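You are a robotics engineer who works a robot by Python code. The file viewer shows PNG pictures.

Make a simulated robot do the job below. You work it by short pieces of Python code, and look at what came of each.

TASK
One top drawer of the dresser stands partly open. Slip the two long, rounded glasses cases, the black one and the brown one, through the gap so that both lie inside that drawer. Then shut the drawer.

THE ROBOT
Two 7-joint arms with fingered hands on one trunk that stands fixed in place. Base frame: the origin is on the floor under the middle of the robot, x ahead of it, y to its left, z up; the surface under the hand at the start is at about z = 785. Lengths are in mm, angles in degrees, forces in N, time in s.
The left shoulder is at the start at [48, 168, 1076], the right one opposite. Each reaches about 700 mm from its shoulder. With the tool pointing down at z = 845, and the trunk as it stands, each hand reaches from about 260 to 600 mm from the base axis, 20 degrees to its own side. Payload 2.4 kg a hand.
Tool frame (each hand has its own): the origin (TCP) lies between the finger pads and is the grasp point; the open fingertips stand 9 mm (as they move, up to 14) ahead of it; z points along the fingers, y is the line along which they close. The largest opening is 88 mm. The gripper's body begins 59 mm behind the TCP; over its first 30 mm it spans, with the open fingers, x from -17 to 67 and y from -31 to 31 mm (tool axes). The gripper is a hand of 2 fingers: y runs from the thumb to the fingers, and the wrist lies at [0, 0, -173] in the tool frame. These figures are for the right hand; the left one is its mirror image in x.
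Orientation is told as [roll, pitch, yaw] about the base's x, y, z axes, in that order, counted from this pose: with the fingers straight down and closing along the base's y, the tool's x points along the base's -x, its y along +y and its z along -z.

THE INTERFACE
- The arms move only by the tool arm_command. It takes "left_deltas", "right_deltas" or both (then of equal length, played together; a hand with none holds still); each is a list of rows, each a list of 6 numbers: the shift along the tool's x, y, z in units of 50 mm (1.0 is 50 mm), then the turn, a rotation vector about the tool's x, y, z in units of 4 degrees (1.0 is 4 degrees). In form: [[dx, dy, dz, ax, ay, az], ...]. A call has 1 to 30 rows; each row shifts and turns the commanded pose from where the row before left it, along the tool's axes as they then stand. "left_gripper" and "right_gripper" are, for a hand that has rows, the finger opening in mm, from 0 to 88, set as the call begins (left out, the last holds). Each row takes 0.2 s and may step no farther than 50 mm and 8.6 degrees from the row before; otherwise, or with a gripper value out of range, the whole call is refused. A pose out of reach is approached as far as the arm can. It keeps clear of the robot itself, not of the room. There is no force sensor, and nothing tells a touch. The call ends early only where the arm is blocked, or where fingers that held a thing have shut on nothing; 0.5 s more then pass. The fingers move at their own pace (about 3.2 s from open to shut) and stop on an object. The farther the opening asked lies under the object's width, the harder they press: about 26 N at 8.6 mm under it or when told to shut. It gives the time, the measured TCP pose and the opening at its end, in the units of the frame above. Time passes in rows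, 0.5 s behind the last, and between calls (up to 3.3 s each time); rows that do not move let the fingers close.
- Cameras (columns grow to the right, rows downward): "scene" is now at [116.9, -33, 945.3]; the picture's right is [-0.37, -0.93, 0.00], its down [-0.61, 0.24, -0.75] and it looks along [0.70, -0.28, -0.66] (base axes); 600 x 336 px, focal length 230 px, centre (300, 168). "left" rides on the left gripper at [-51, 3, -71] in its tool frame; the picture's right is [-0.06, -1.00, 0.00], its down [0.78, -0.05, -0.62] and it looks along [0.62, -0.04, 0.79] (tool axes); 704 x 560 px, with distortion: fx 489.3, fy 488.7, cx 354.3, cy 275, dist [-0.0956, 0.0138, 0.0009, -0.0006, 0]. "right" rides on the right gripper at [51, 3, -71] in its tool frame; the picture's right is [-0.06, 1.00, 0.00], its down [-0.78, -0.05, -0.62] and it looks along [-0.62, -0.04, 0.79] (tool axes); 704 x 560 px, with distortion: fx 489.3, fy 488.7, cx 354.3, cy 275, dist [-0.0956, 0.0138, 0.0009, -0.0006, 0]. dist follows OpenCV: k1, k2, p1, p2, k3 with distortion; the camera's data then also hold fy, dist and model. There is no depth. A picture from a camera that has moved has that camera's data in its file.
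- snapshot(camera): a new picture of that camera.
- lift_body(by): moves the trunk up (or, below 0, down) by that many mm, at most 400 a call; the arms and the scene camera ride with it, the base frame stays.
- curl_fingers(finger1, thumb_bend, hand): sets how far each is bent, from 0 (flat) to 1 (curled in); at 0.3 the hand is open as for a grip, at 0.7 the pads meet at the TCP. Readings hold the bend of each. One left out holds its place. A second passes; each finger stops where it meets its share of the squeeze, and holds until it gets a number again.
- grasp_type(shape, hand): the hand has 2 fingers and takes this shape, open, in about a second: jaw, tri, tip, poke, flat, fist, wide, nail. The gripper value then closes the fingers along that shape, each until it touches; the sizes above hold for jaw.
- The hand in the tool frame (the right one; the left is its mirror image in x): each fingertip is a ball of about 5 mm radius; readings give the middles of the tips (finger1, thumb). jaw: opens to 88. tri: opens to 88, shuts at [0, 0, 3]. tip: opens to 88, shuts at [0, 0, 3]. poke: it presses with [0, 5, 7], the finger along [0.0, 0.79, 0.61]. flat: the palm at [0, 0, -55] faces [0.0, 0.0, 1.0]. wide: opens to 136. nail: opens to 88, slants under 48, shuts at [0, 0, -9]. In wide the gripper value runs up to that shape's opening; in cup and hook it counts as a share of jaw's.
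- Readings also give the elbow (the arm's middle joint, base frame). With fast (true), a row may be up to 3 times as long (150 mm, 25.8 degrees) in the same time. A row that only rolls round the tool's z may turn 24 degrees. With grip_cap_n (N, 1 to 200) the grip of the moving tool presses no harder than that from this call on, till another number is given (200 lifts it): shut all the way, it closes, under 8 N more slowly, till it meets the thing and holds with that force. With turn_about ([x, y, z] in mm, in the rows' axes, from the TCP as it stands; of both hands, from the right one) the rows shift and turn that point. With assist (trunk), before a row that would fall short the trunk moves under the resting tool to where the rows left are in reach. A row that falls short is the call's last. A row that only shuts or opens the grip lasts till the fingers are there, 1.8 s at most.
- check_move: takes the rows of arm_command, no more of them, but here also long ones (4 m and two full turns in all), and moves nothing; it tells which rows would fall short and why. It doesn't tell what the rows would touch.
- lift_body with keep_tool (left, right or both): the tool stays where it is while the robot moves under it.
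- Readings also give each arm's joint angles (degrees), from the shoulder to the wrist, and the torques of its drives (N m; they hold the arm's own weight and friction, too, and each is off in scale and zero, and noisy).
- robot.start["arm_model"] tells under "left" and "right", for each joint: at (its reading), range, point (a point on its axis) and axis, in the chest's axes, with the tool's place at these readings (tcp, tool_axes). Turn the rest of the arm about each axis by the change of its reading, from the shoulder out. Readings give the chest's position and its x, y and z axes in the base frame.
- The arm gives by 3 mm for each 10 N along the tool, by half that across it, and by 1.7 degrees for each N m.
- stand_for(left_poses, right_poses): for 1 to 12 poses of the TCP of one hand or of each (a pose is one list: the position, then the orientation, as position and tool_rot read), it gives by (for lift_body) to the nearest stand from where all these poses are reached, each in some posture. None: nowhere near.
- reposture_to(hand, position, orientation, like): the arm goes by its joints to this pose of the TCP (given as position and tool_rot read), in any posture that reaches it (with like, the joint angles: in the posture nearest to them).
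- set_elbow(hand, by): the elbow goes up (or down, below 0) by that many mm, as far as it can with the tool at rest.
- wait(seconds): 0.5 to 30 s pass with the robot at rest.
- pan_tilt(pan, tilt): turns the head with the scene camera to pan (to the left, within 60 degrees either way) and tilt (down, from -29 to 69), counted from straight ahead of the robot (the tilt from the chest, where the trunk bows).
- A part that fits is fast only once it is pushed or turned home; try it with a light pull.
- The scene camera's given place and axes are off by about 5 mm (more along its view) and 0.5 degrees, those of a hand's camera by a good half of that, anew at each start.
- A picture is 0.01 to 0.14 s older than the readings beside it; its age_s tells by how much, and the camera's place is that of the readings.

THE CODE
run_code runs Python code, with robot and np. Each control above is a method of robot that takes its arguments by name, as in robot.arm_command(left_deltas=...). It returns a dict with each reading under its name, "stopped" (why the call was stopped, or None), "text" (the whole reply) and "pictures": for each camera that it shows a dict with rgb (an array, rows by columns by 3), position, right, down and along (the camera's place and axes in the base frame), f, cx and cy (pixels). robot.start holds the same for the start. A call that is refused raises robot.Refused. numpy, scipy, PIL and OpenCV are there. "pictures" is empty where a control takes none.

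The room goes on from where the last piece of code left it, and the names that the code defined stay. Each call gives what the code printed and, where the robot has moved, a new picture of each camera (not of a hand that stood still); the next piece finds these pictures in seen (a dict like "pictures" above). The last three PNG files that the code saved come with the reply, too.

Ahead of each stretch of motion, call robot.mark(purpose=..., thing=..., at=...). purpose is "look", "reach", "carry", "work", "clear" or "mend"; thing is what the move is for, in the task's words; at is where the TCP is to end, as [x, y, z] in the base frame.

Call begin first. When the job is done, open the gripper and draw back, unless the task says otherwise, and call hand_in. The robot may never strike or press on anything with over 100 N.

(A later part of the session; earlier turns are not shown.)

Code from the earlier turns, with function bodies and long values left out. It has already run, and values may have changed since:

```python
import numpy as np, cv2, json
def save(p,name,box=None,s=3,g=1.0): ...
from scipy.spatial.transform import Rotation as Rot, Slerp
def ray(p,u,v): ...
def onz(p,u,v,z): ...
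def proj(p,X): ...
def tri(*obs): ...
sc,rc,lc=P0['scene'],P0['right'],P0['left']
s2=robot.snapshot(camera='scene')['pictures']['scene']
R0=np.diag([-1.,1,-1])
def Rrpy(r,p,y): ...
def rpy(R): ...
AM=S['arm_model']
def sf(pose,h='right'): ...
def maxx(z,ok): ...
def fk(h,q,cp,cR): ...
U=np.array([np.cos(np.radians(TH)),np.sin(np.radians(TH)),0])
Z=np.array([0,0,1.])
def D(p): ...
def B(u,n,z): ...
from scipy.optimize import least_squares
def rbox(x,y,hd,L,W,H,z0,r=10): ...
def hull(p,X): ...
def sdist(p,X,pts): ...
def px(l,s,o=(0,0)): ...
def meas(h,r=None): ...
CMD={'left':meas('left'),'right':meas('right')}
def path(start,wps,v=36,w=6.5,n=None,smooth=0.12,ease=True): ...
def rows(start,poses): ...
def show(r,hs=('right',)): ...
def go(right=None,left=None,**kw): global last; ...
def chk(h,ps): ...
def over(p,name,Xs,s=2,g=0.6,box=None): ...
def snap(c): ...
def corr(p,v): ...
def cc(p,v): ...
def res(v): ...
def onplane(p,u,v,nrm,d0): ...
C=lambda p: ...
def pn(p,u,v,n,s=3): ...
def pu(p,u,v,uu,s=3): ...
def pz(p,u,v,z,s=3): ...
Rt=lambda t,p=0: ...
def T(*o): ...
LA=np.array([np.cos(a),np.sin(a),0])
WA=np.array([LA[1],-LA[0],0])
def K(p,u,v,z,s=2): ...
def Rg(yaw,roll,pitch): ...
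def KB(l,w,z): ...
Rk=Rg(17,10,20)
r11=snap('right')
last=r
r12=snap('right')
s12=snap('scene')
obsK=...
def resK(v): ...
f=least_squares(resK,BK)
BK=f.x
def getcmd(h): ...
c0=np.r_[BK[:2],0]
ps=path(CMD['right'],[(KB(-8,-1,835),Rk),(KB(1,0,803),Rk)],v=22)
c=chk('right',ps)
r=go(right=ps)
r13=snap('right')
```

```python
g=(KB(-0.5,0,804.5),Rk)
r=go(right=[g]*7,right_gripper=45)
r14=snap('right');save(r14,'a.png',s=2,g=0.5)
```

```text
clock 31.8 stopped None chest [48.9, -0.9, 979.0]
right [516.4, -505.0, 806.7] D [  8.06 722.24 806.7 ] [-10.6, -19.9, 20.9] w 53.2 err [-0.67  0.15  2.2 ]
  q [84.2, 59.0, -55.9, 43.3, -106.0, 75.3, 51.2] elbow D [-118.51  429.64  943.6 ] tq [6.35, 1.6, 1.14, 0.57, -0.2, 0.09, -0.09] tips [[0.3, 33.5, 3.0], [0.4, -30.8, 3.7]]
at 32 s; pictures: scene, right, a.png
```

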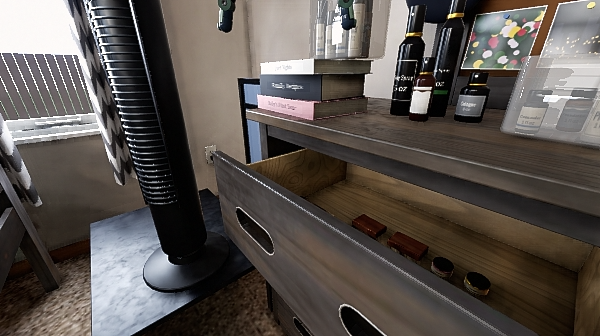

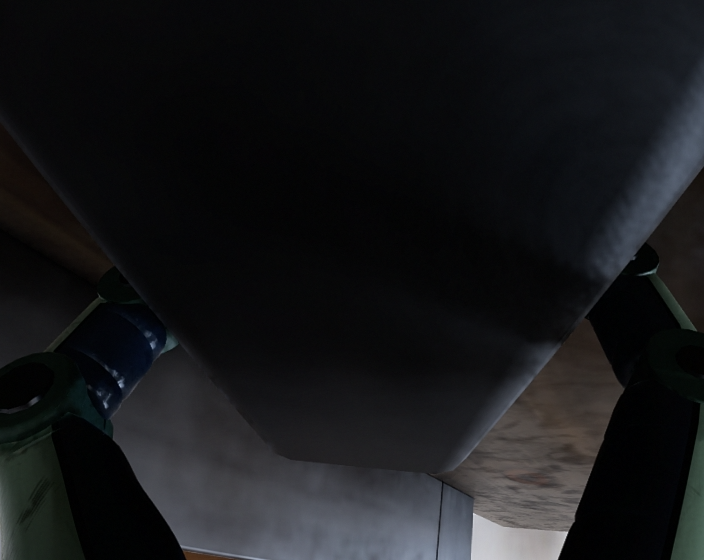

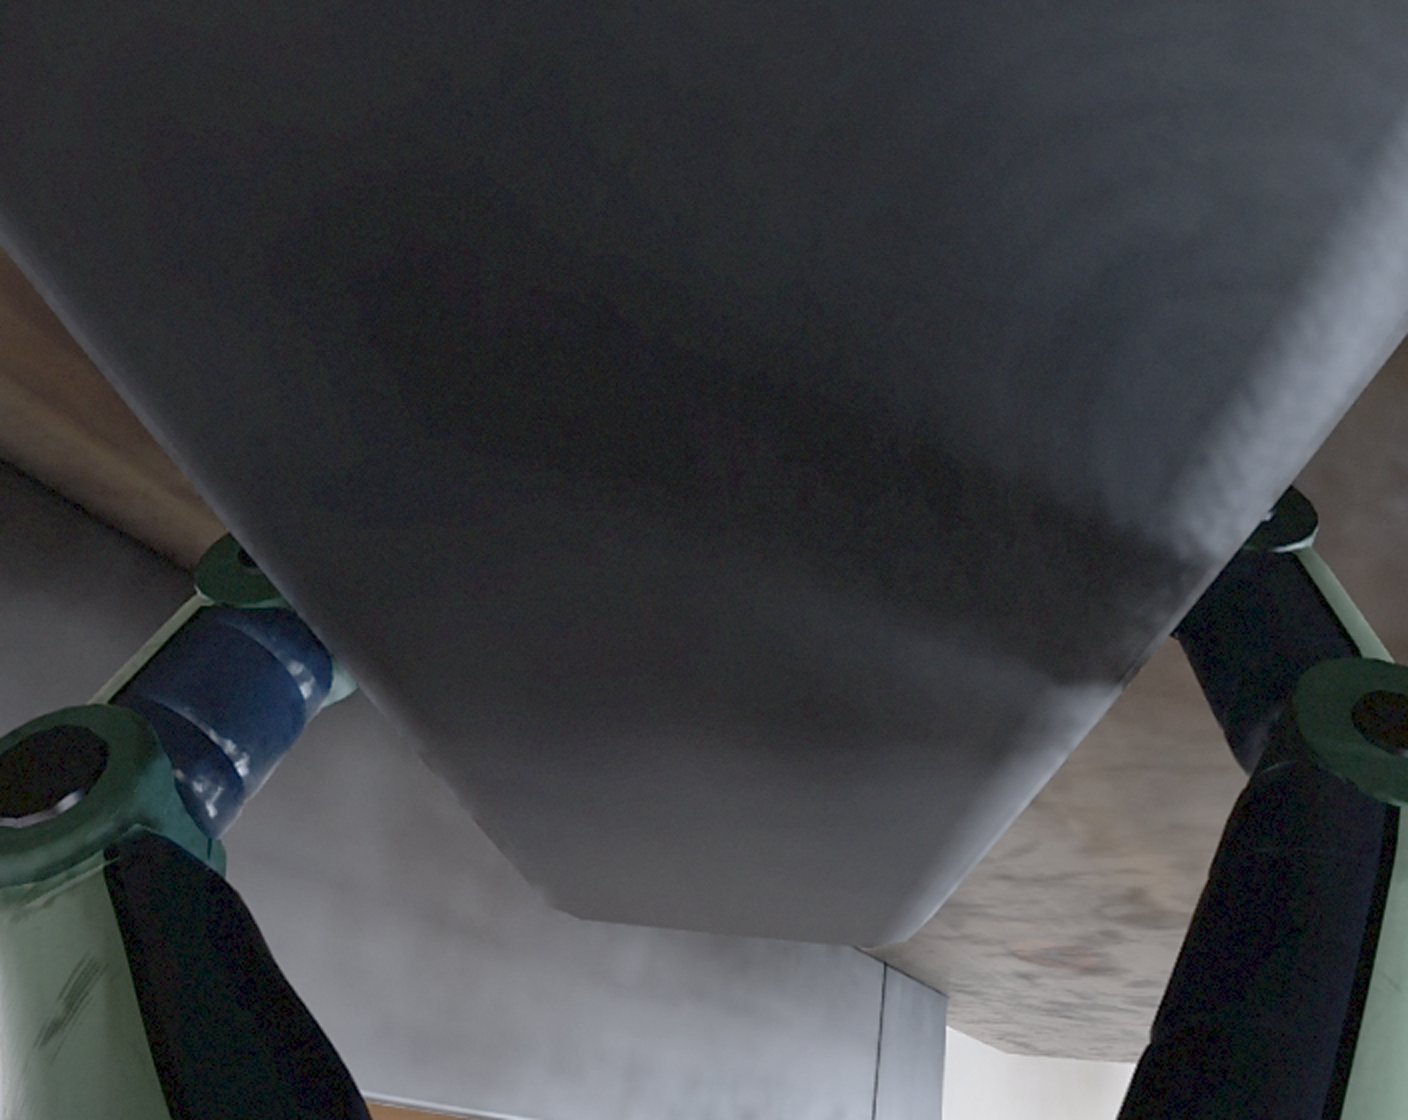

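```python
robot.mark(purpose='carry',thing='black glasses case',at=[float(x) for x in B(320,344,545).round()])
ps=path(CMD['right'],[(KB(-12,-2,865),Rg(19,10,20)),(KB(-30,-14,938),Rg(27,10,20))],v=28)
rest=[(B(20,660,957),Rg(36,8,20)),(B(120,490,955),Rg(45,5,20)),(B(205,345,880),Rg(45,1,20)),(B(235,320,800),Rg(45,1,20)),(B(275,336,685),Rg(45,3,20)),(B(315,345,600),Rg(45,7,20)),(B(320,344,543),Rg(45,7,20))]
c=chk('right',ps+rest)
assert 'every row is in reach' in c['text']
r=go(right=ps)
r15=snap('right');save(r15,'a.png',s=2,g=0.5)
```

```text
every row is in reach
right fingertips at the last pose, as now bent (base frame): [[446.0, 6.0, 536.0], [492.0, -39.0, 544.0]]
clock 33.6 stopped None chest [49.0, -1.2, 979.0]
right [484.4, -500.7, 940.7] D [-11.53 696.57 940.7 ] [-10.7, -19.7, 30.7] w 52.6 err [-0.36 -0.31  2.7 ]
  q [103.2, 61.8, -54.9, 46.7, -108.4, 96.4, 42.3] elbow D [-129.4   426.67  999.  ] tq [7.25, -0.94, 1.52, 1.56, -0.06, -0.18, -0.09] tips [[0.6, 32.6, 2.9], [0.0, -32.0, 3.2]]
at 34 s; pictures: scene, right, a.png
```

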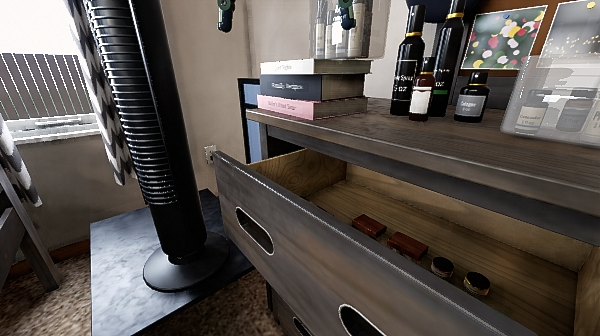

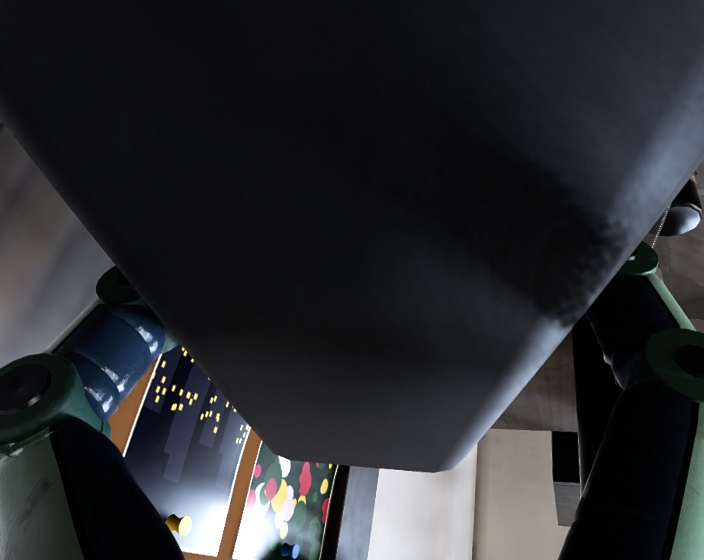

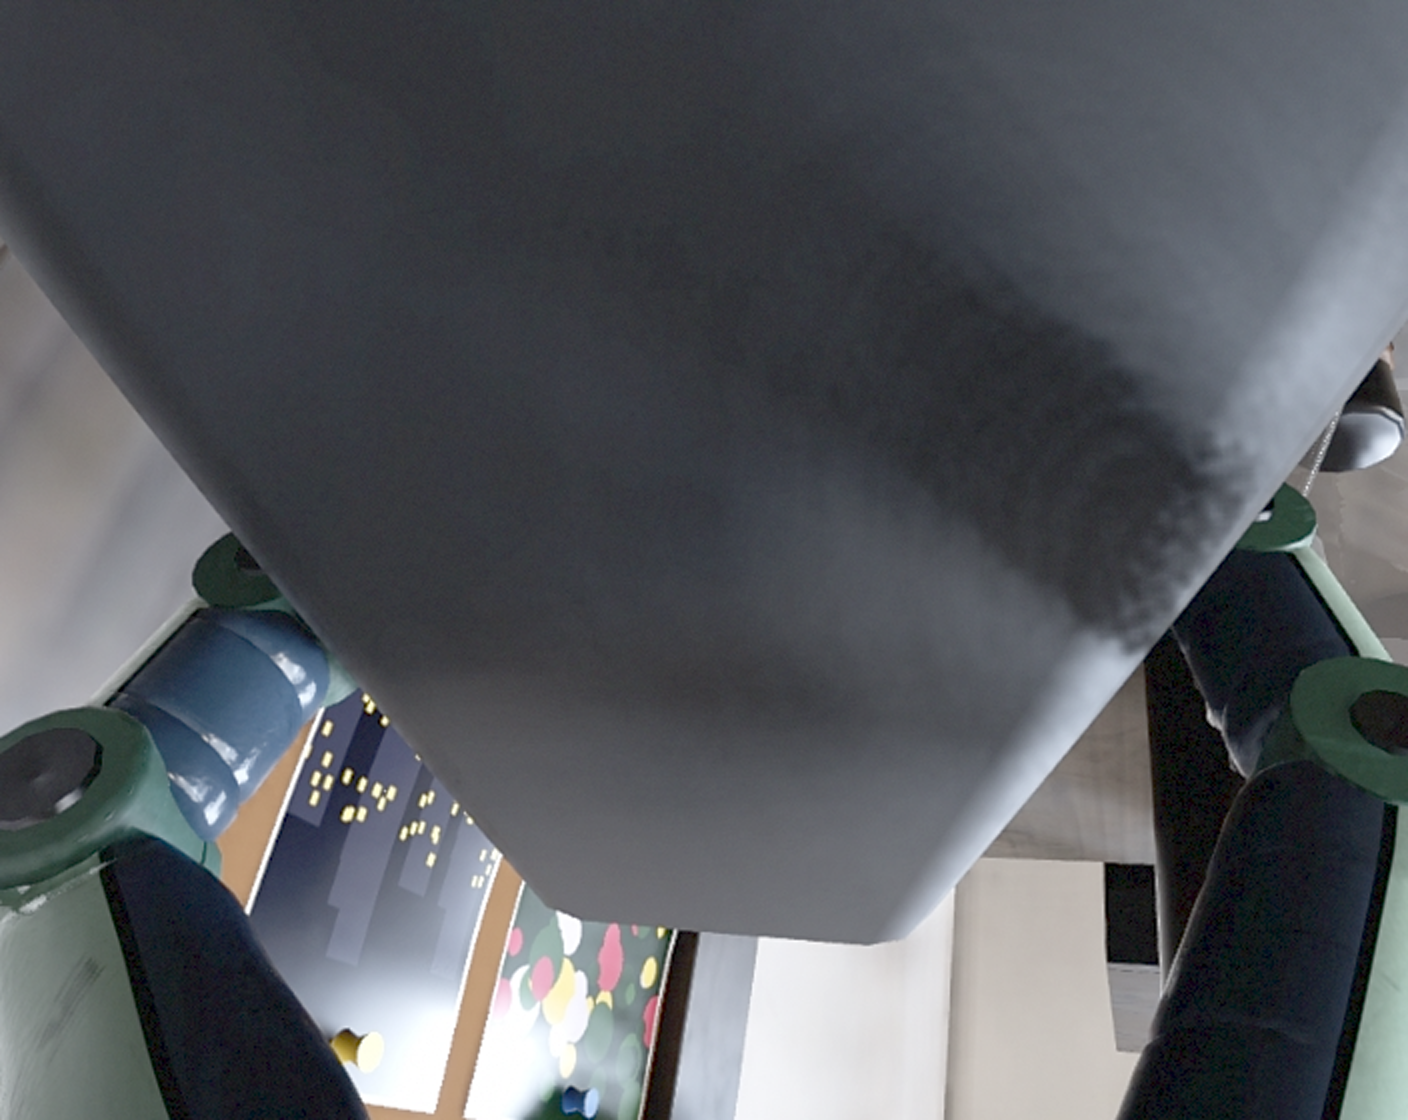

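```python
ps=path(CMD['right'],[(B(12,662,957),Rg(34,8,20)),(B(120,480,957),Rg(45,5,20)),(B(205,338,885),Rg(45,1,20)),(B(235,321,798),Rg(45,1,20))],v=36,smooth=0.08)
c=chk('right',ps)
assert 'every row is in reach' in c['text']
r=go(right=ps)
s16=snap('scene');save(s16,'a.png',s=3,g=0.55)
l16=snap('left');save(l16,'b.png',s=2,g=0.5)
```

```text
every row is in reach
right fingertips at the last pose, as now bent (base frame): [[370.0, -38.0, 794.0], [416.0, -84.0, 796.0]]
clock 38.0 stopped None chest [48.6, -0.4, 977.9]
right [392.0, -62.1, 798.8] D [233.27 321.1  798.8 ] [-1.4, -20.2, 45.4] w 52.6 err [-1.15 -1.29  0.8 ]
  q [77.6, 42.8, -67.2, 125.7, -111.8, 88.6, 121.6] elbow D [-46.53 425.96 902.5 ] tq [7.08, 1.02, 2.85, 0.7, -0.08, -0.18, -0.09] tips [[0.6, 32.6, 2.9], [0.0, -32.0, 3.2]]
at 38 s; pictures: scene, right, a.png, b.png
```

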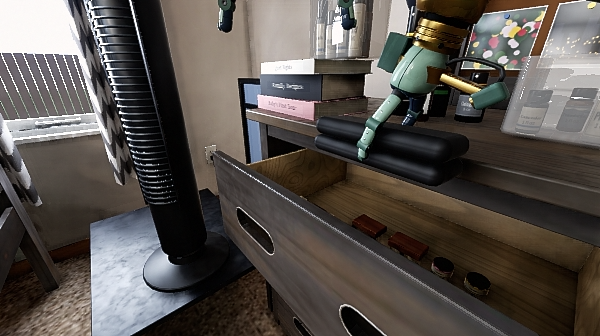

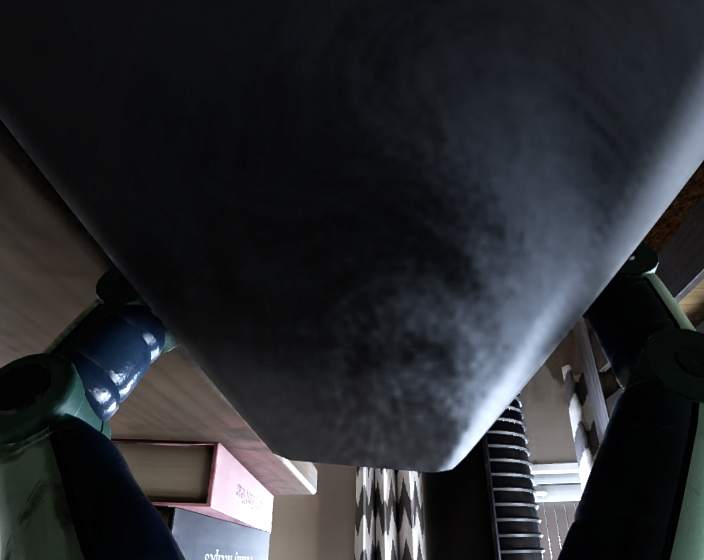

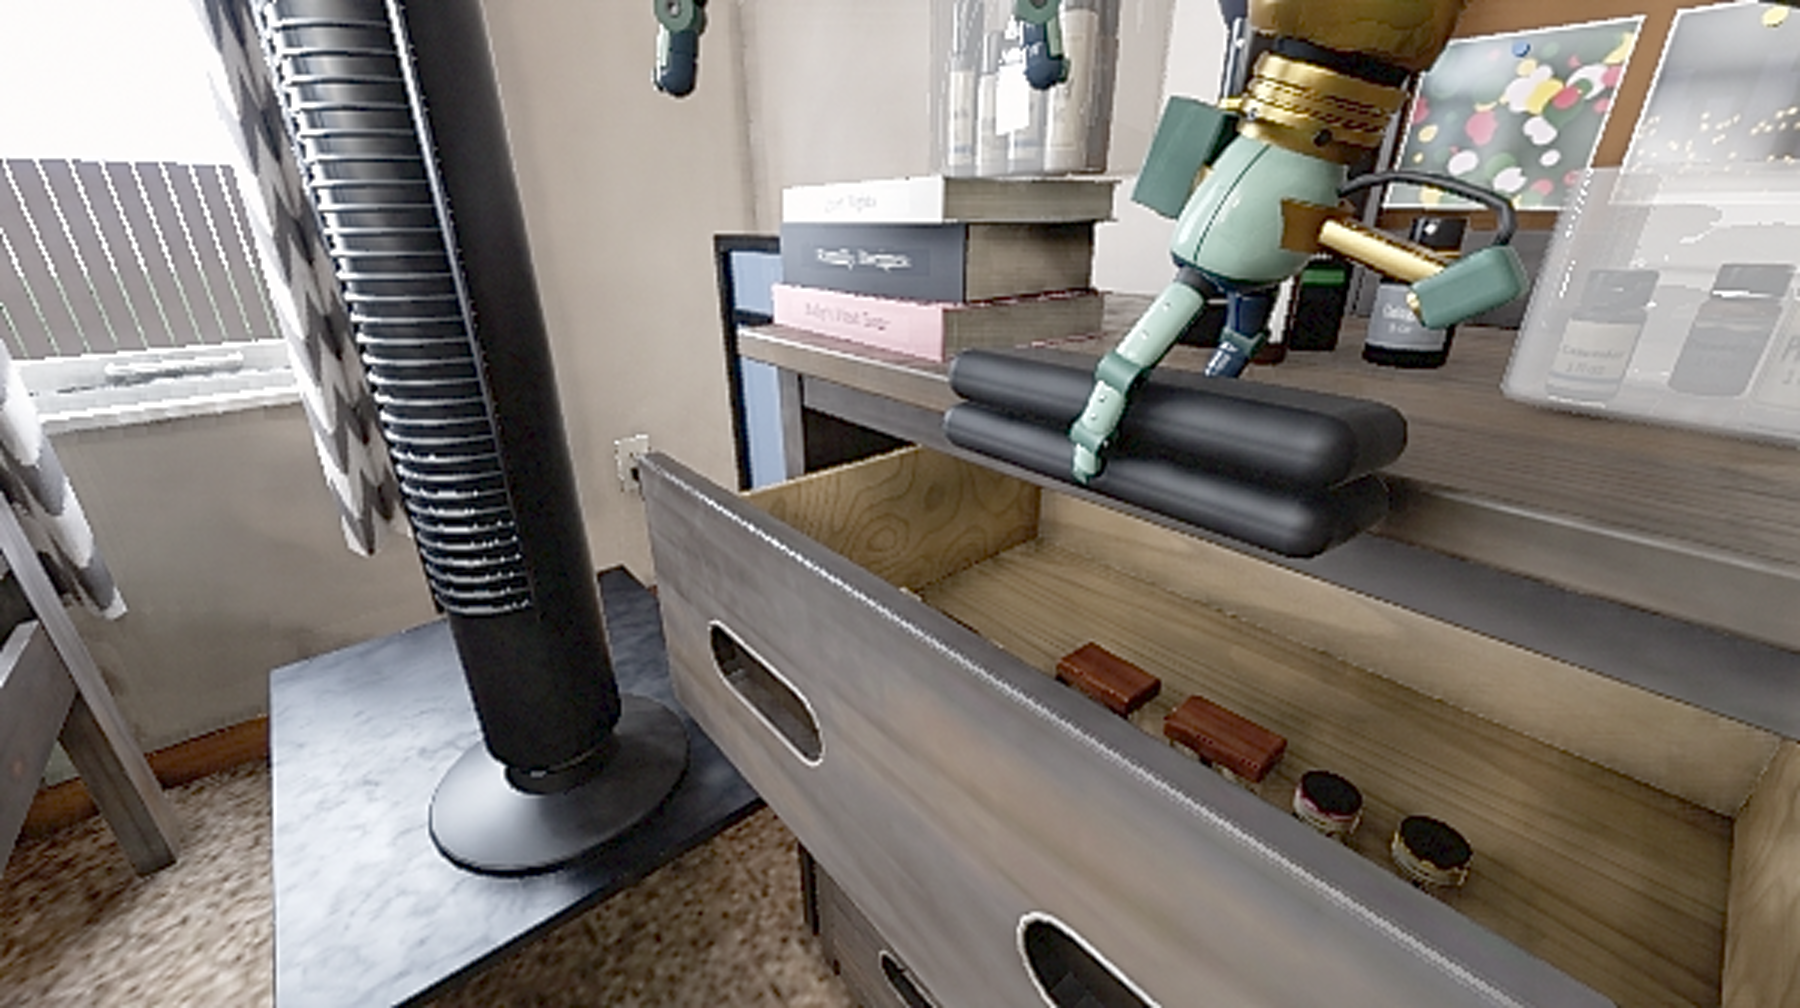

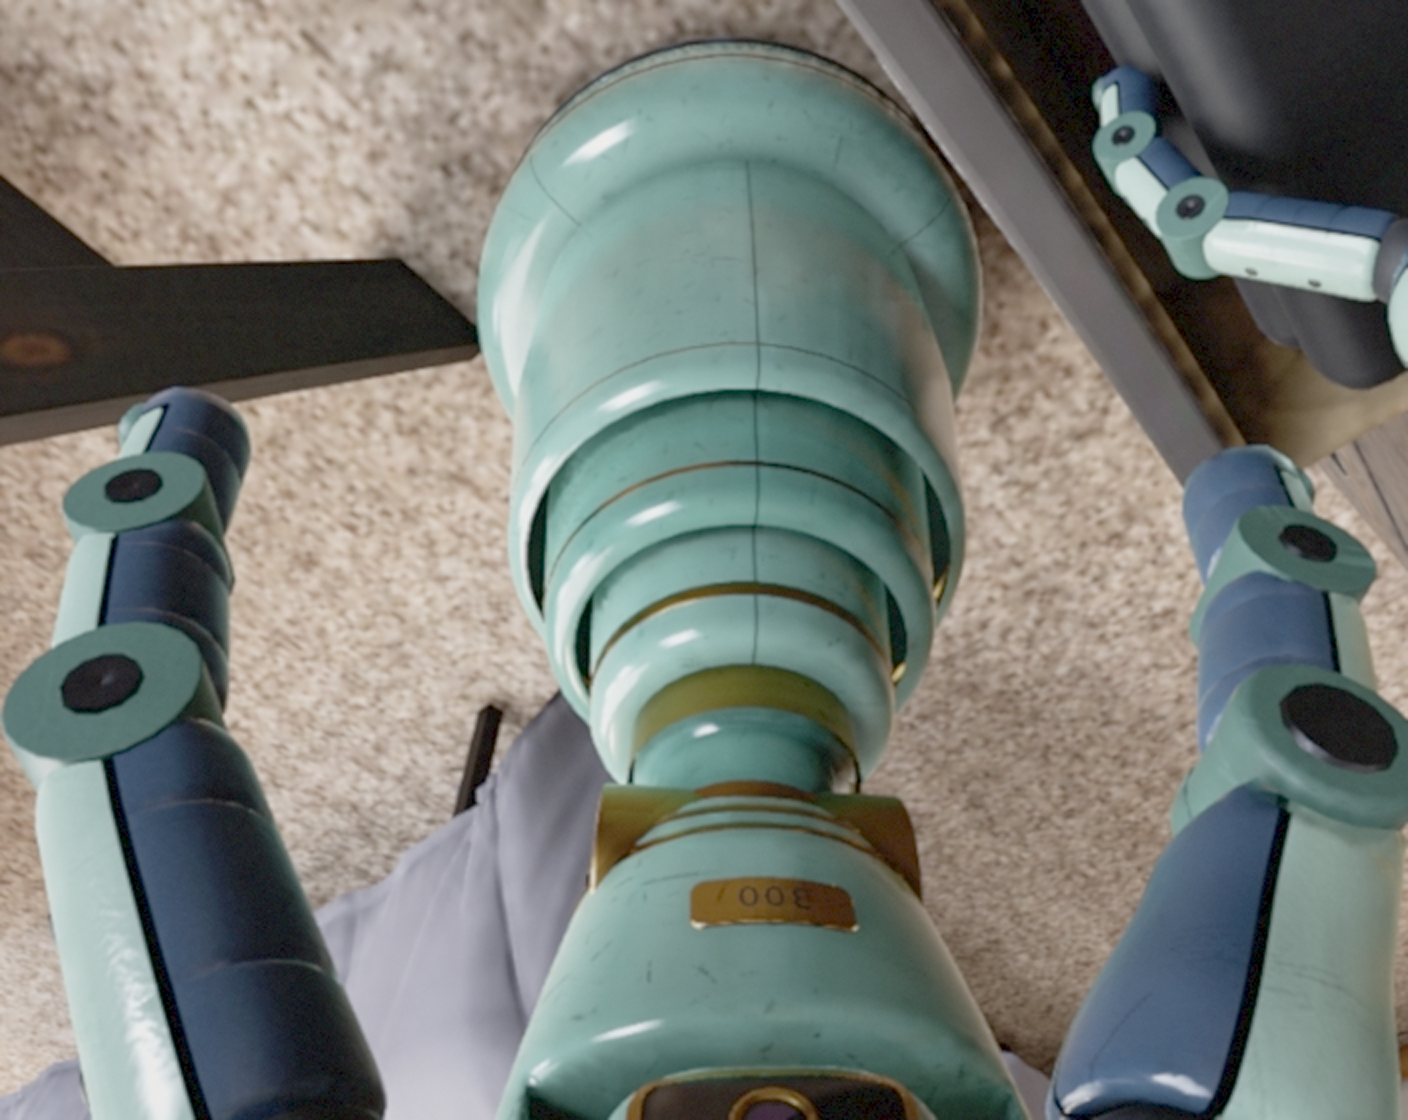

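```python
r=robot.lift_body(by=50,keep_tool='right');last=r
show(r,('right','left'))
for h in CMD: print(h,getcmd(h)-CMD[h][0]);CMD[h]=(getcmd(h),CMD[h][1])
def swiv(h,r):
    cp=np.array(r['chest position']);cR=np.array(r['chest axes']).T
    sh=cp+cR@np.array(AM[h]['point'][1]);p,R=meas(h,r);w=p-173*R[:,2];return sh,w,np.array(r[h+'_elbow'])
def circ(sh,w):
    d=np.linalg.norm(w-sh);a=(w-sh)/d;x=(271.8**2-251.1**2+d*d)/(2*d);rad=np.sqrt(max(271.8**2-x*x,0))
    o=np.cross(a,Z);o/=np.linalg.norm(o);return sh+a*x,rad,o,np.cross(o,a),d
sh,w,e=swiv('right',r);c,rad,o,up,d=circ(sh,w);sw=np.degrees(np.arctan2((e-c)@up,(e-c)@o));print('swivel',sw)
dn=[(B(258,322,732),Rg(45,1,20)),(B(278,336,685),Rg(45,3,20)),(B(299,343,640),Rg(45,6,20)),(B(319,344,592),Rg(45,7,20))]
for p,R in dn+[(B(320,343,543),Rg(45,7,20))]:
    w=p-173*R[:,2];c,rad,o,up,d=circ(sh,w);e=c+rad*(np.cos(np.radians(sw))*o+np.sin(np.radians(sw))*up)
    L=D(np.linspace(w,e,40));print(round(d),D(w),D(e),'edge',np.hypot(np.maximum(378-L[:,1],0),L[:,2]-np.clip(L[:,2],762,785)).min().round(),'front',np.hypot(L[:,1]-273,np.maximum(L[:,2]-715,0)).min().round())
s17=snap('scene')
pts=px([(950,375),(965,352),(1050,358),(1250,383),(1380,402),(1407,430),(1388,505),(1320,552),(1290,556),(1130,497),(960,443),(944,422)],3)
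pR,RR=meas('right')
def caseX(v,p0): return rbox(0,0,0,155,60,43,-21.5)@Rot.from_euler('ZYX',v[3:6],degrees=True).as_matrix().T+p0+B(*v[:3])
f=least_squares(lambda v:np.r_[sdist(C(s16),caseX(v,np.array([392,-62.1,798.8])),pts),v[1]/1,(v[3]-45)/1],[0,0,0,45,0,5]);print('case rel. TCP',f.x,np.abs(f.fun).max())
```

```text
clock 39.5 stopped None chest [40.1, -0.2, 1025.8]
right [392.3, -62.5, 797.7] D [233.2  321.59 797.7 ] [-1.4, -20.2, 45.4] w 52.6 err [-0.85 -1.69 -0.3 ]
  q [71.4, 43.1, -73.0, 121.7, -118.7, 81.3, 119.2] elbow D [-59.11 413.23 935.8 ] tq [7.93, 1.25, 2.96, 1.51, -0.09, -0.08, -0.04] tips [[0.6, 32.6, 2.9], [0.0, -32.0, 3.2]]
left [356.8, 37.8, 961.9] D [279.02 225.57 961.9 ] [0.1, 0.1, 0.0] w 88.0 err [ 1.89 -0.59 49.45]
  q [96.5, 25.3, -63.6, 110.4, -82.2, 114.6, -3.6] elbow D [ 404.96   33.3  1028.4 ] tq [8.71, -0.74, 3.91, 0.31, 0.08, 0.04, 0.04] tips [[-0.1, 48.4, 3.4], [-0.1, -50.2, 3.5]]
left [ 0.  0. 50.]
right [-1.51 -0.9  -0.03]
swivel -14.718508338725217
346 [198.83 319.16 894.54] [-38.56 400.04 907.1 ] edge 117.0 front 185.0
385 [218.83 327.49 847.34] [-21.51 386.99 889.15] edge 80.0 front 143.0
423 [239.83 326.01 801.68] [  2.81 368.73 872.72] edge 53.0 front 102.0
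464 [259.83 324.19 753.36] [ 31.71 341.94 856.79] edge 48.0 front 64.0
494 [260.83 323.19 704.36] [ 50.07 312.06 840.4 ] edge 59.0 front 49.0
case rel. TCP [ 3.67  0.35  1.07 44.46  0.32  9.67] 1.5266967405154546
at 40 s; pictures: scene, left
```

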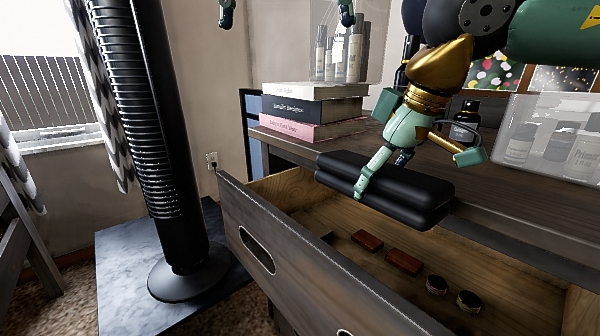

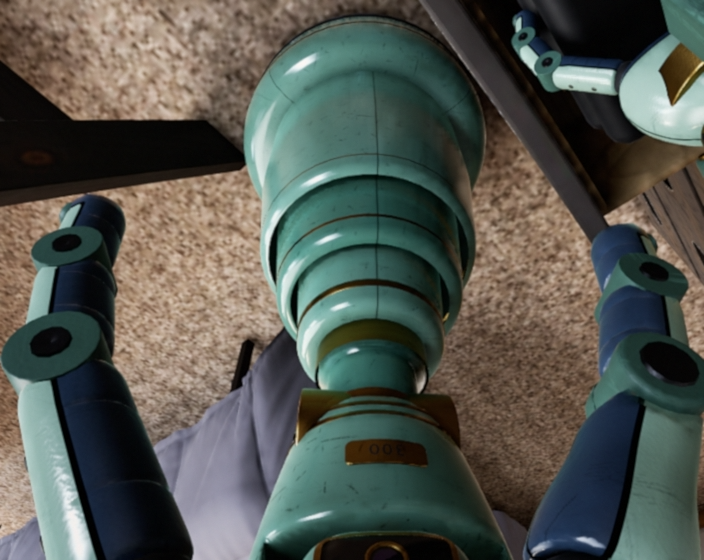

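```python
robot.mark(purpose='carry',thing='black glasses case',at=[float(x) for x in B(318,344,543).round()])
dn=[(B(258,321,732),Rg(45,1,20)),(B(279,335,685),Rg(45,3,20)),(B(301,342,640),Rg(45,6,20)),(B(318,343,592),Rg(45,7.5,20))]
ps=path(CMD['right'],dn+[(B(318,343,546),Rg(45,7.5,20))],v=27,smooth=0.05)+[(B(318,343,542.5),Rg(45,7.5,20))]
c=chk('right',ps)
assert 'every row is in reach' in c['text']
r=go(right=ps)
s18=snap('scene');save(s18,'a.png',s=3,g=0.55)
r18=snap('right');save(r18,'b.png',s=2,g=0.45)
```

```text
every row is in reach
right fingertips at the last pose, as now bent (base frame): [[445.0, 6.0, 535.0], [491.0, -40.0, 544.0]]
clock 42.8 stopped None chest [40.0, 1.2, 1029.7]
right [468.5, -18.9, 542.1] D [317.92 344.64 542.1 ] [-7.8, -19.7, 47.8] w 52.6 err [ 1.1  -1.22 -0.4 ]
  q [53.2, 10.1, -83.7, 51.4, -137.5, 42.8, 98.8] elbow D [ 44.83 305.75 836.4 ] tq [8.44, -0.4, 1.5, 1.96, -0.12, -0.09, -0.03] tips [[0.6, 32.6, 2.9], [0.0, -32.0, 3.2]]
at 43 s; pictures: scene, right, a.png, b.png
```

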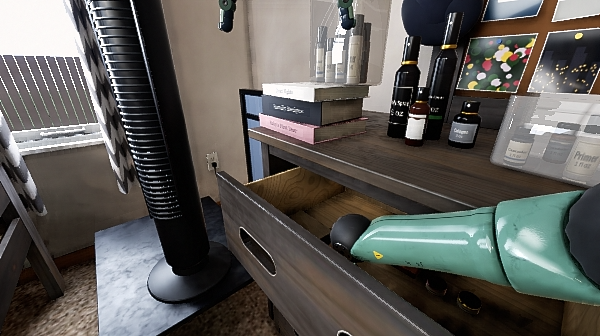

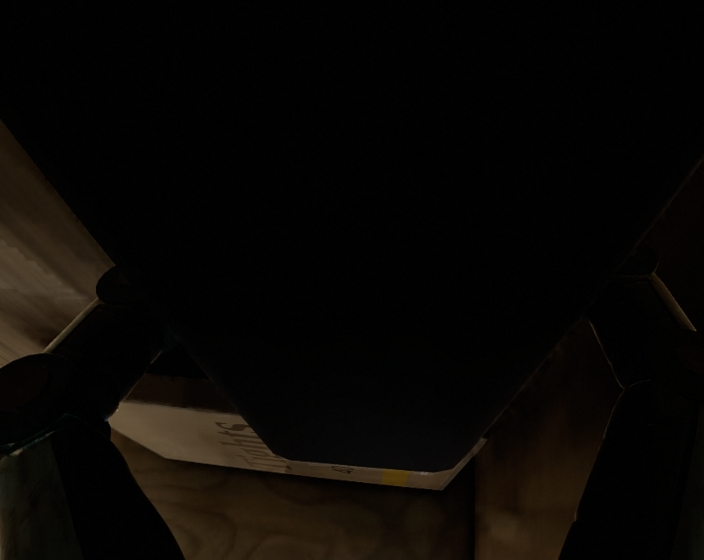

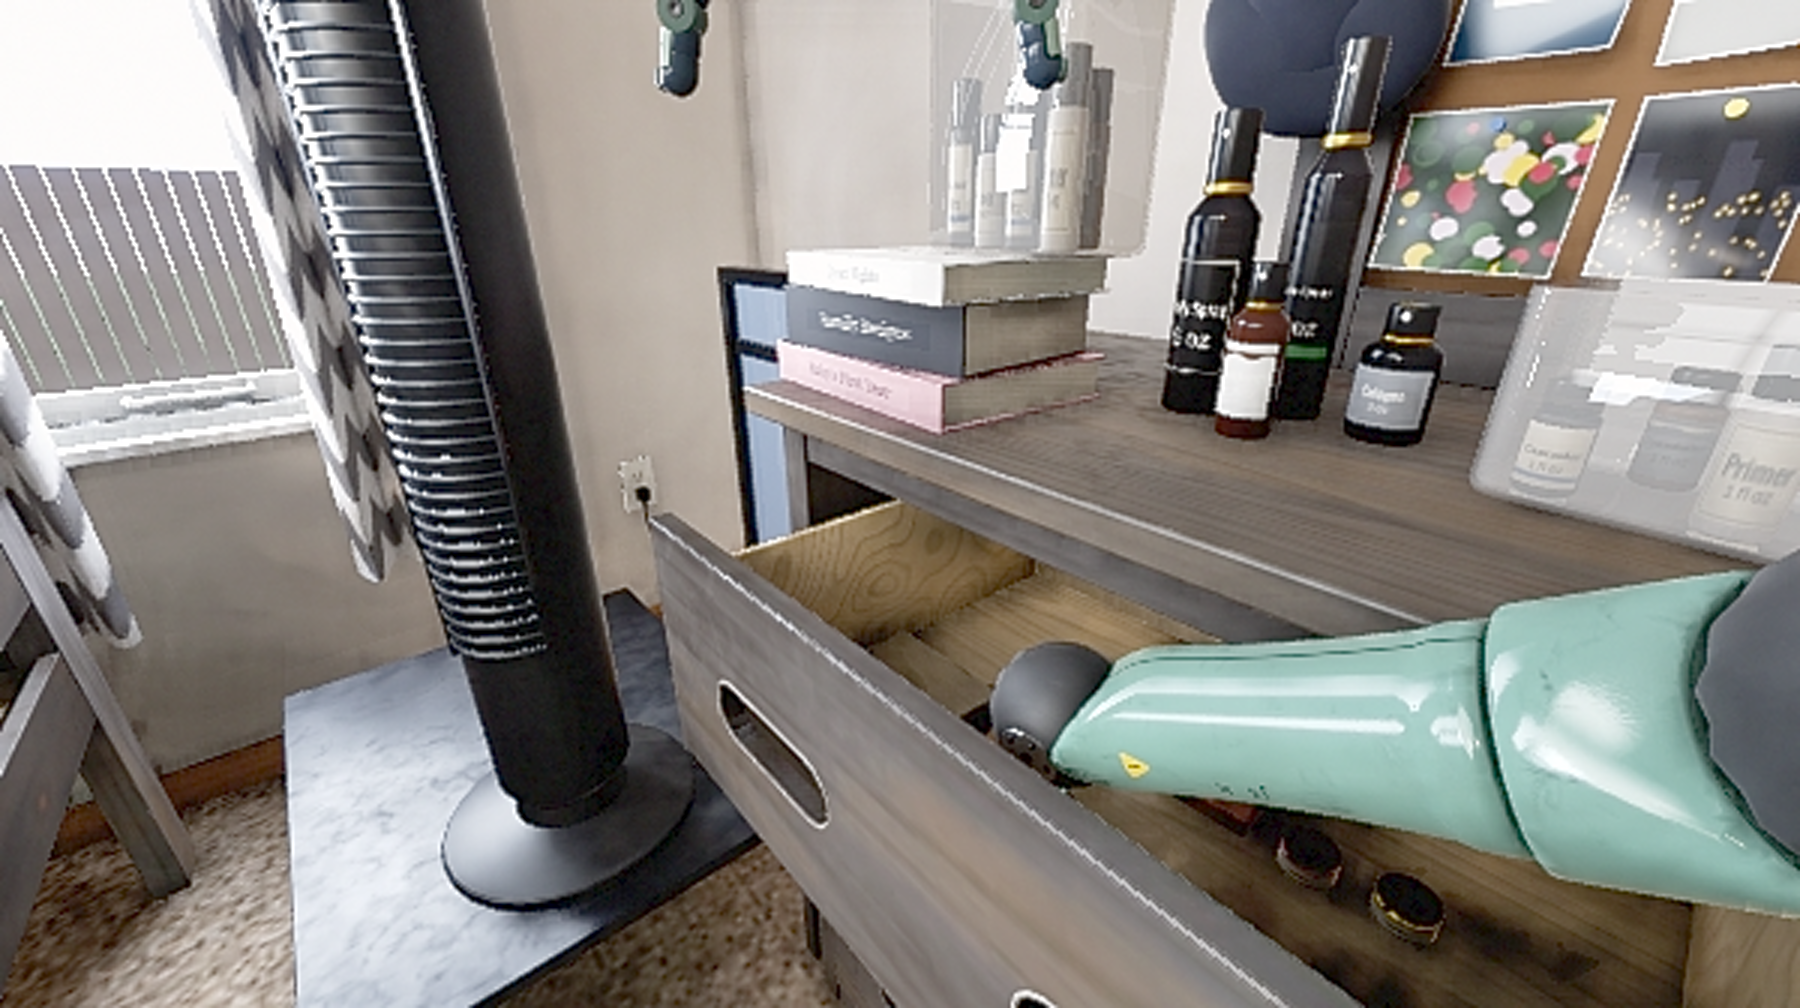

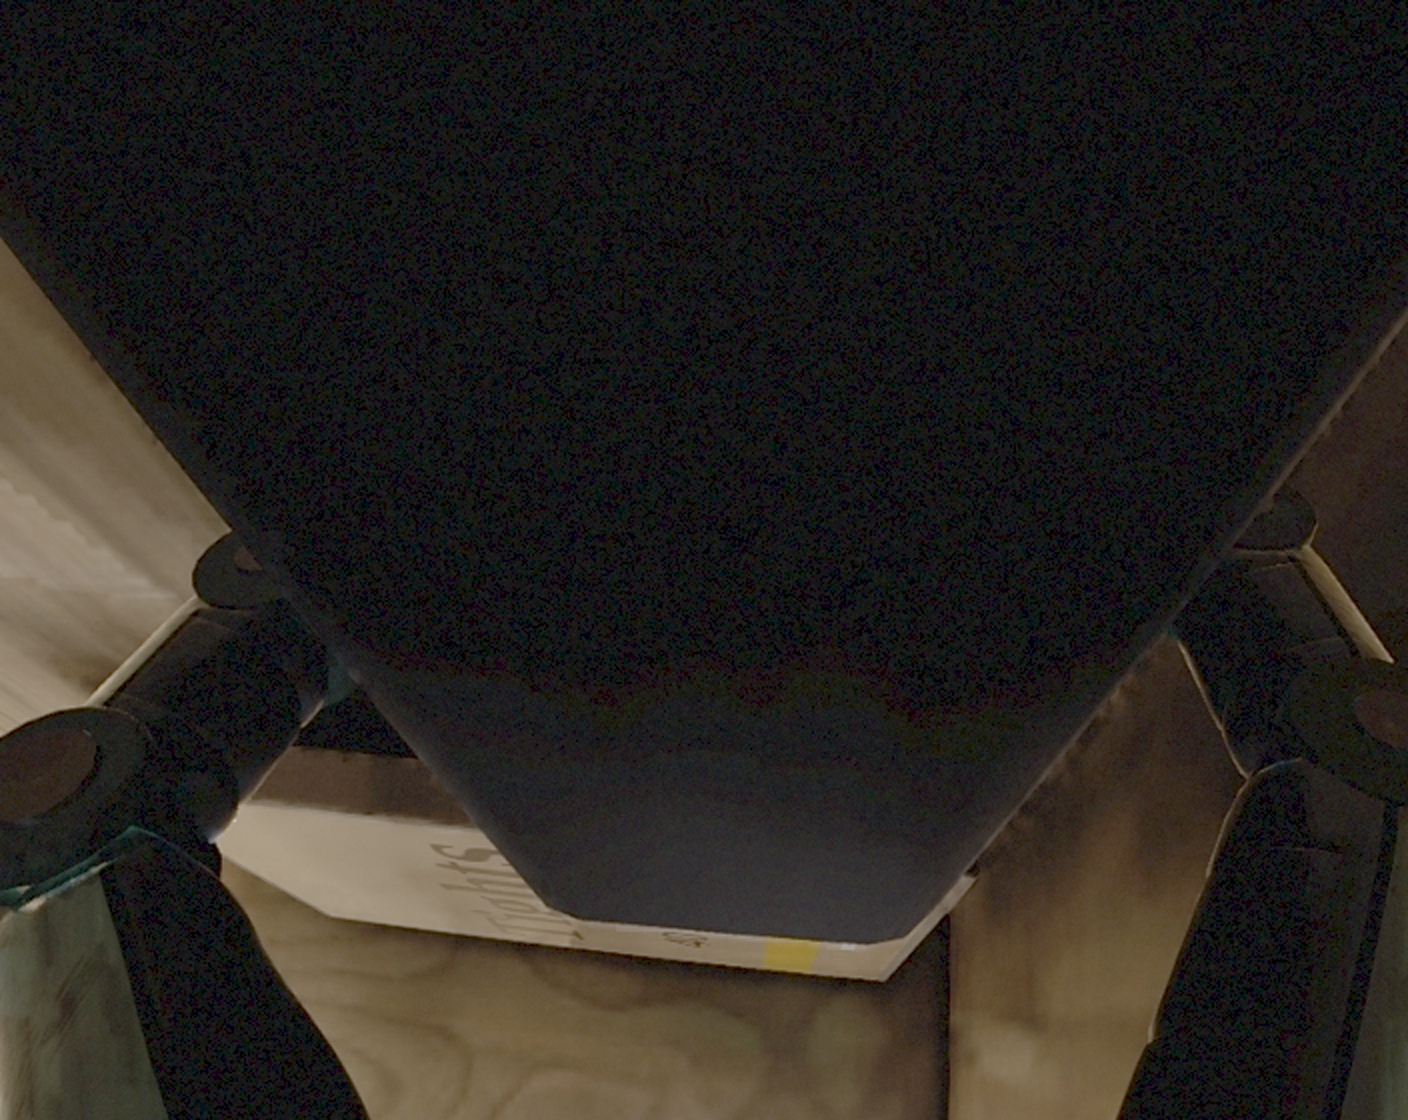

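```python
robot.mark(purpose='clear',thing='black glasses case',at=[float(x) for x in B(125,320,870).round()])
r=go(right=[CMD['right']],right_gripper=70)
r19=snap('right');save(r19,'b.png',s=2,g=0.45)
print('dark foot',onz(lc,247,152,0),onz(l16,238,170,0),tri((lc,212,114),(l16,201,130)),'knot',tri((lc,53,143),(l16,17,175)),'junction',tri((lc,87,110),(l16,60,133)))
print('ladder foot',onz(s2,60,303,0),'fan',tri((s2,577/3,850/3),(s12,558/3,790/3)),tri((s2,556/3,690/3),(s12,533/3,605/3)))
Rl=Rot.from_rotvec(np.radians(-60)*U).as_matrix()@Rrpy(0,0,-20)
print(D(Rl.T))
pl=path(CMD['left'],[(B(290,222,645),Rl)],v=30,w=6)
c=chk('left',pl+[(B(290,395,645),Rl)])
```

```text
clock 44.0 stopped None chest [40.0, 1.2, 1029.7]
right [468.8, -18.7, 541.8] D [318.27 344.71 541.8 ] [-7.8, -19.7, 47.8] w 71.1 err [ 1.4  -1.02 -0.7 ]
  q [53.2, 9.9, -83.7, 51.1, -137.5, 42.7, 98.7] elbow D [ 42.78 308.79 837.9 ] tq [7.88, -0.64, 1.38, 1.52, -0.11, -0.1, -0.06] tips [[-0.1, 41.7, 4.6], [0.3, -40.7, 3.3]]
dark foot [-89.93 265.23   0.  ] [-88.51 268.01   0.  ] (array([ -6.27, 344.4 , -16.91]), [0.5, 0.5]) knot (array([110.55, 459.49, 431.63]), [0.4, 0.4]) junction (array([103.66, 478.95, 278.12]), [0.4, 0.4])
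ladder foot [ 783.81 1177.31   -0.  ] fan (array([713.81, 453.17, 272.05]), [1.1, 1.1]) (array([667.64, 398.42, 546.09]), [0.2, 0.2])
[[-0.42 -0.45 -0.78]
 [ 0.91 -0.21 -0.37]
 [ 0.    0.87 -0.5 ]]
left hand would fall short: row 14 (row 14: the arm would meet the other arm; short by 117.0 mm and 0.0 degrees; the last pose is in reach with the trunk moved by -50.0 mm; with assist the robot looks for a place from which the rows are in reach)
left fingertips at the last pose, as now bent (base frame): [[511.0, -38.0, 626.0], [462.0, -116.0, 662.0]]
at 44 s; pictures: scene, right, b.png
```

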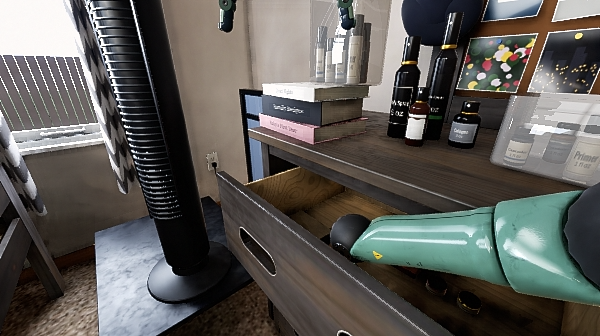

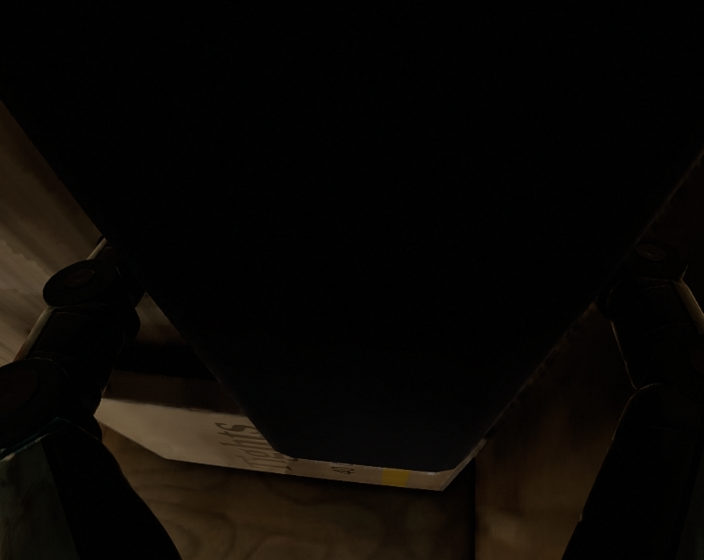

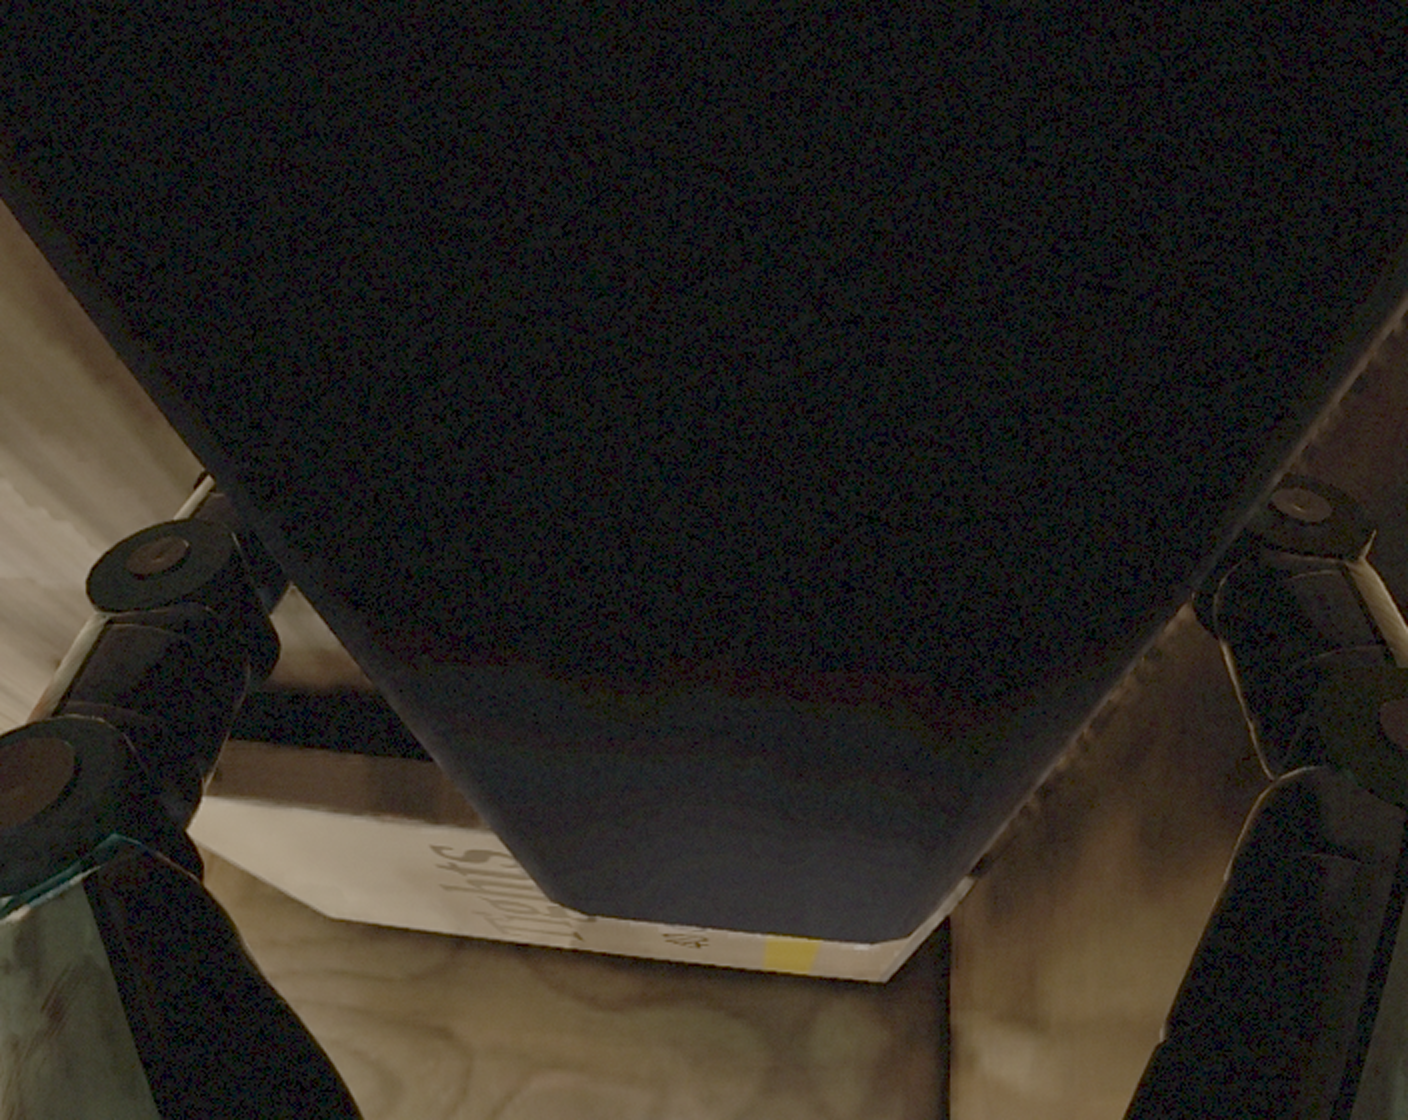

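```python
upw=[(B(312,341.5,592),Rg(45,7.5,20)),(B(298,341.5,640),Rg(45,6,20)),(B(279,335,685),Rg(45,3,20)),(B(258,321,732),Rg(45,1,18)),(B(225,319,795),Rg(45,0,13)),(B(135,320,850),Rg(45,0,0))]
ps=path(CMD['right'],upw,v=32,smooth=0.04)
c=chk('right',ps)
assert 'every row is in reach' in c['text']
robot.mark(purpose='clear',thing='black glasses case',at=[float(x) for x in B(135,320,850).round()])
r=go(right=ps)
r20=snap('right');save(r20,'a.png',s=2,g=0.5)
sh,w,e=swiv('left',r);c,rad,o,up,d=circ(sh,w);sw=np.degrees(np.arctan2((e-c)@up,(e-c)@o));print('swivel',sw,sh)
for p,R in pl[::2]+[(B(290,395,645),Rl)]:
    w=p-173*R[:,2];c,rad,o,up,d=circ(sh,w);e=c+rad*(np.cos(np.radians(sw))*o+np.sin(np.radians(sw))*up);print(w,e)
c=chk('left',pl+[(B(290,395,645),Rl)])
save(lc,'b.png',box=(0,20,280,230),s=5,g=0.45);save(l16,'c.png',box=(0,20,280,230),s=5,g=0.45)
```

```text
every row is in reach
right fingertips at the last pose, as now bent (base frame): [[293.0, -102.0, 846.0], [351.0, -160.0, 847.0]]
clock 45.1 stopped stopped in row 4 (right hand): the arm was blocked; the commanded pose is now the measured one chest [41.5, -0.5, 1027.7]
right [464.5, -19.2, 578.9] D [314.87 342.03 578.9 ] [-7.8, -19.7, 47.8] w 71.2 err [ 142.77  111.61 -271.1 ]
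  q [56.3, 16.4, -84.9, 66.1, -138.8, 50.3, 105.4] elbow D [ 28.28 335.59 847.8 ] tq [7.92, 0.05, 1.94, 2.04, -0.16, -0.08, -0.02] tips [[-0.1, 41.7, 4.6], [0.3, -40.7, 3.3]]
clock: 45.1
left_position: [356.8, 38.2, 962.2]
left_tool_rot: [0.1, 0.1, 0.0]
left_gripper_width: 88.0
left_shape: jaw
left_bend: [0.3, 0.3]
left_fingertips: [[-0.1, 48.4, 3.4], [-0.1, -50.2, 3.5]]
left_joint angles: [96.3, 25.3, -63.7, 110.5, -82.4, 114.5, -3.6]
left_joint torques: [8.31, -0.43, 3.49, 0.37, 0.04, 0.03, 0.0]
left_elbow: [311.8, 260.2, 1028.7]
right_position: [464.5, -19.2, 578.9]
right_tool_rot: [-7.8, -19.7, 47.8]
right_gripper_width: 71.2
right_shape: jaw
right_bend: [0.38, 0.38]
right_fingertips: [[-0.1, 41.7, 4.6], [0.3, -40.7, 3.3]]
right_joint angles: [56.3, 16.4, -84.9, 66.1, -138.8, 50.3, 105.4]
right_joint torques: [7.92, 0.05, 1.94, 2.04, -0.16, -0.08, -0.02]
right_elbow: [257.3, -217.3, 847.8]
right joints allow a turn about the tool's z of: [90.0, -310.0]
trunk travel left (down, up): [-257.0, 593.0]
chest position: [41.5, -0.5, 1027.7]
chest axes: [[0.9892, 0.0, -0.1464], [0.0, 1.0, -0.0001], [0.1464, 0.0001, 0.9892]]
head pan, tilt: [5.0, 21.9]
stopped in row 4 (right hand): the arm was blocked; the commanded pose is now the measured one
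swivel -162.2781970196431 [  57.61  168.5  1025.2 ]
[ 350.91   41.58 1125.76] [ 310.99  266.8  1022.15]
[ 330.05   59.54 1074.64] [296.42 293.01 988.57]
[ 307.03   81.77 1007.62] [267.63 322.17 946.77]
[287.12 103.96 934.75] [226.49 346.12 907.7 ]
[271.16 125.3  856.65] [181.02 358.9  875.55]
[259.85 145.01 774.12] [143.58 355.18 847.34]
[256.1  154.02 731.5 ] [130.48 346.31 832.98]
[378.43  31.69 731.5 ] [251.08 218.4  840.93]
left hand would fall short: row 14 (row 14: the arm would meet the other arm; short by 76.0 mm and 0.0 degrees; the last pose is in reach with the trunk moved by -100.0 mm; with assist the robot looks for a place from which the rows are in reach)
left fingertips at the last pose, as now bent (base frame): [[510.0, -38.0, 625.0], [462.0, -116.0, 661.0]]
at 45 s; pictures: scene, right, a.png, b.png, c.png
```

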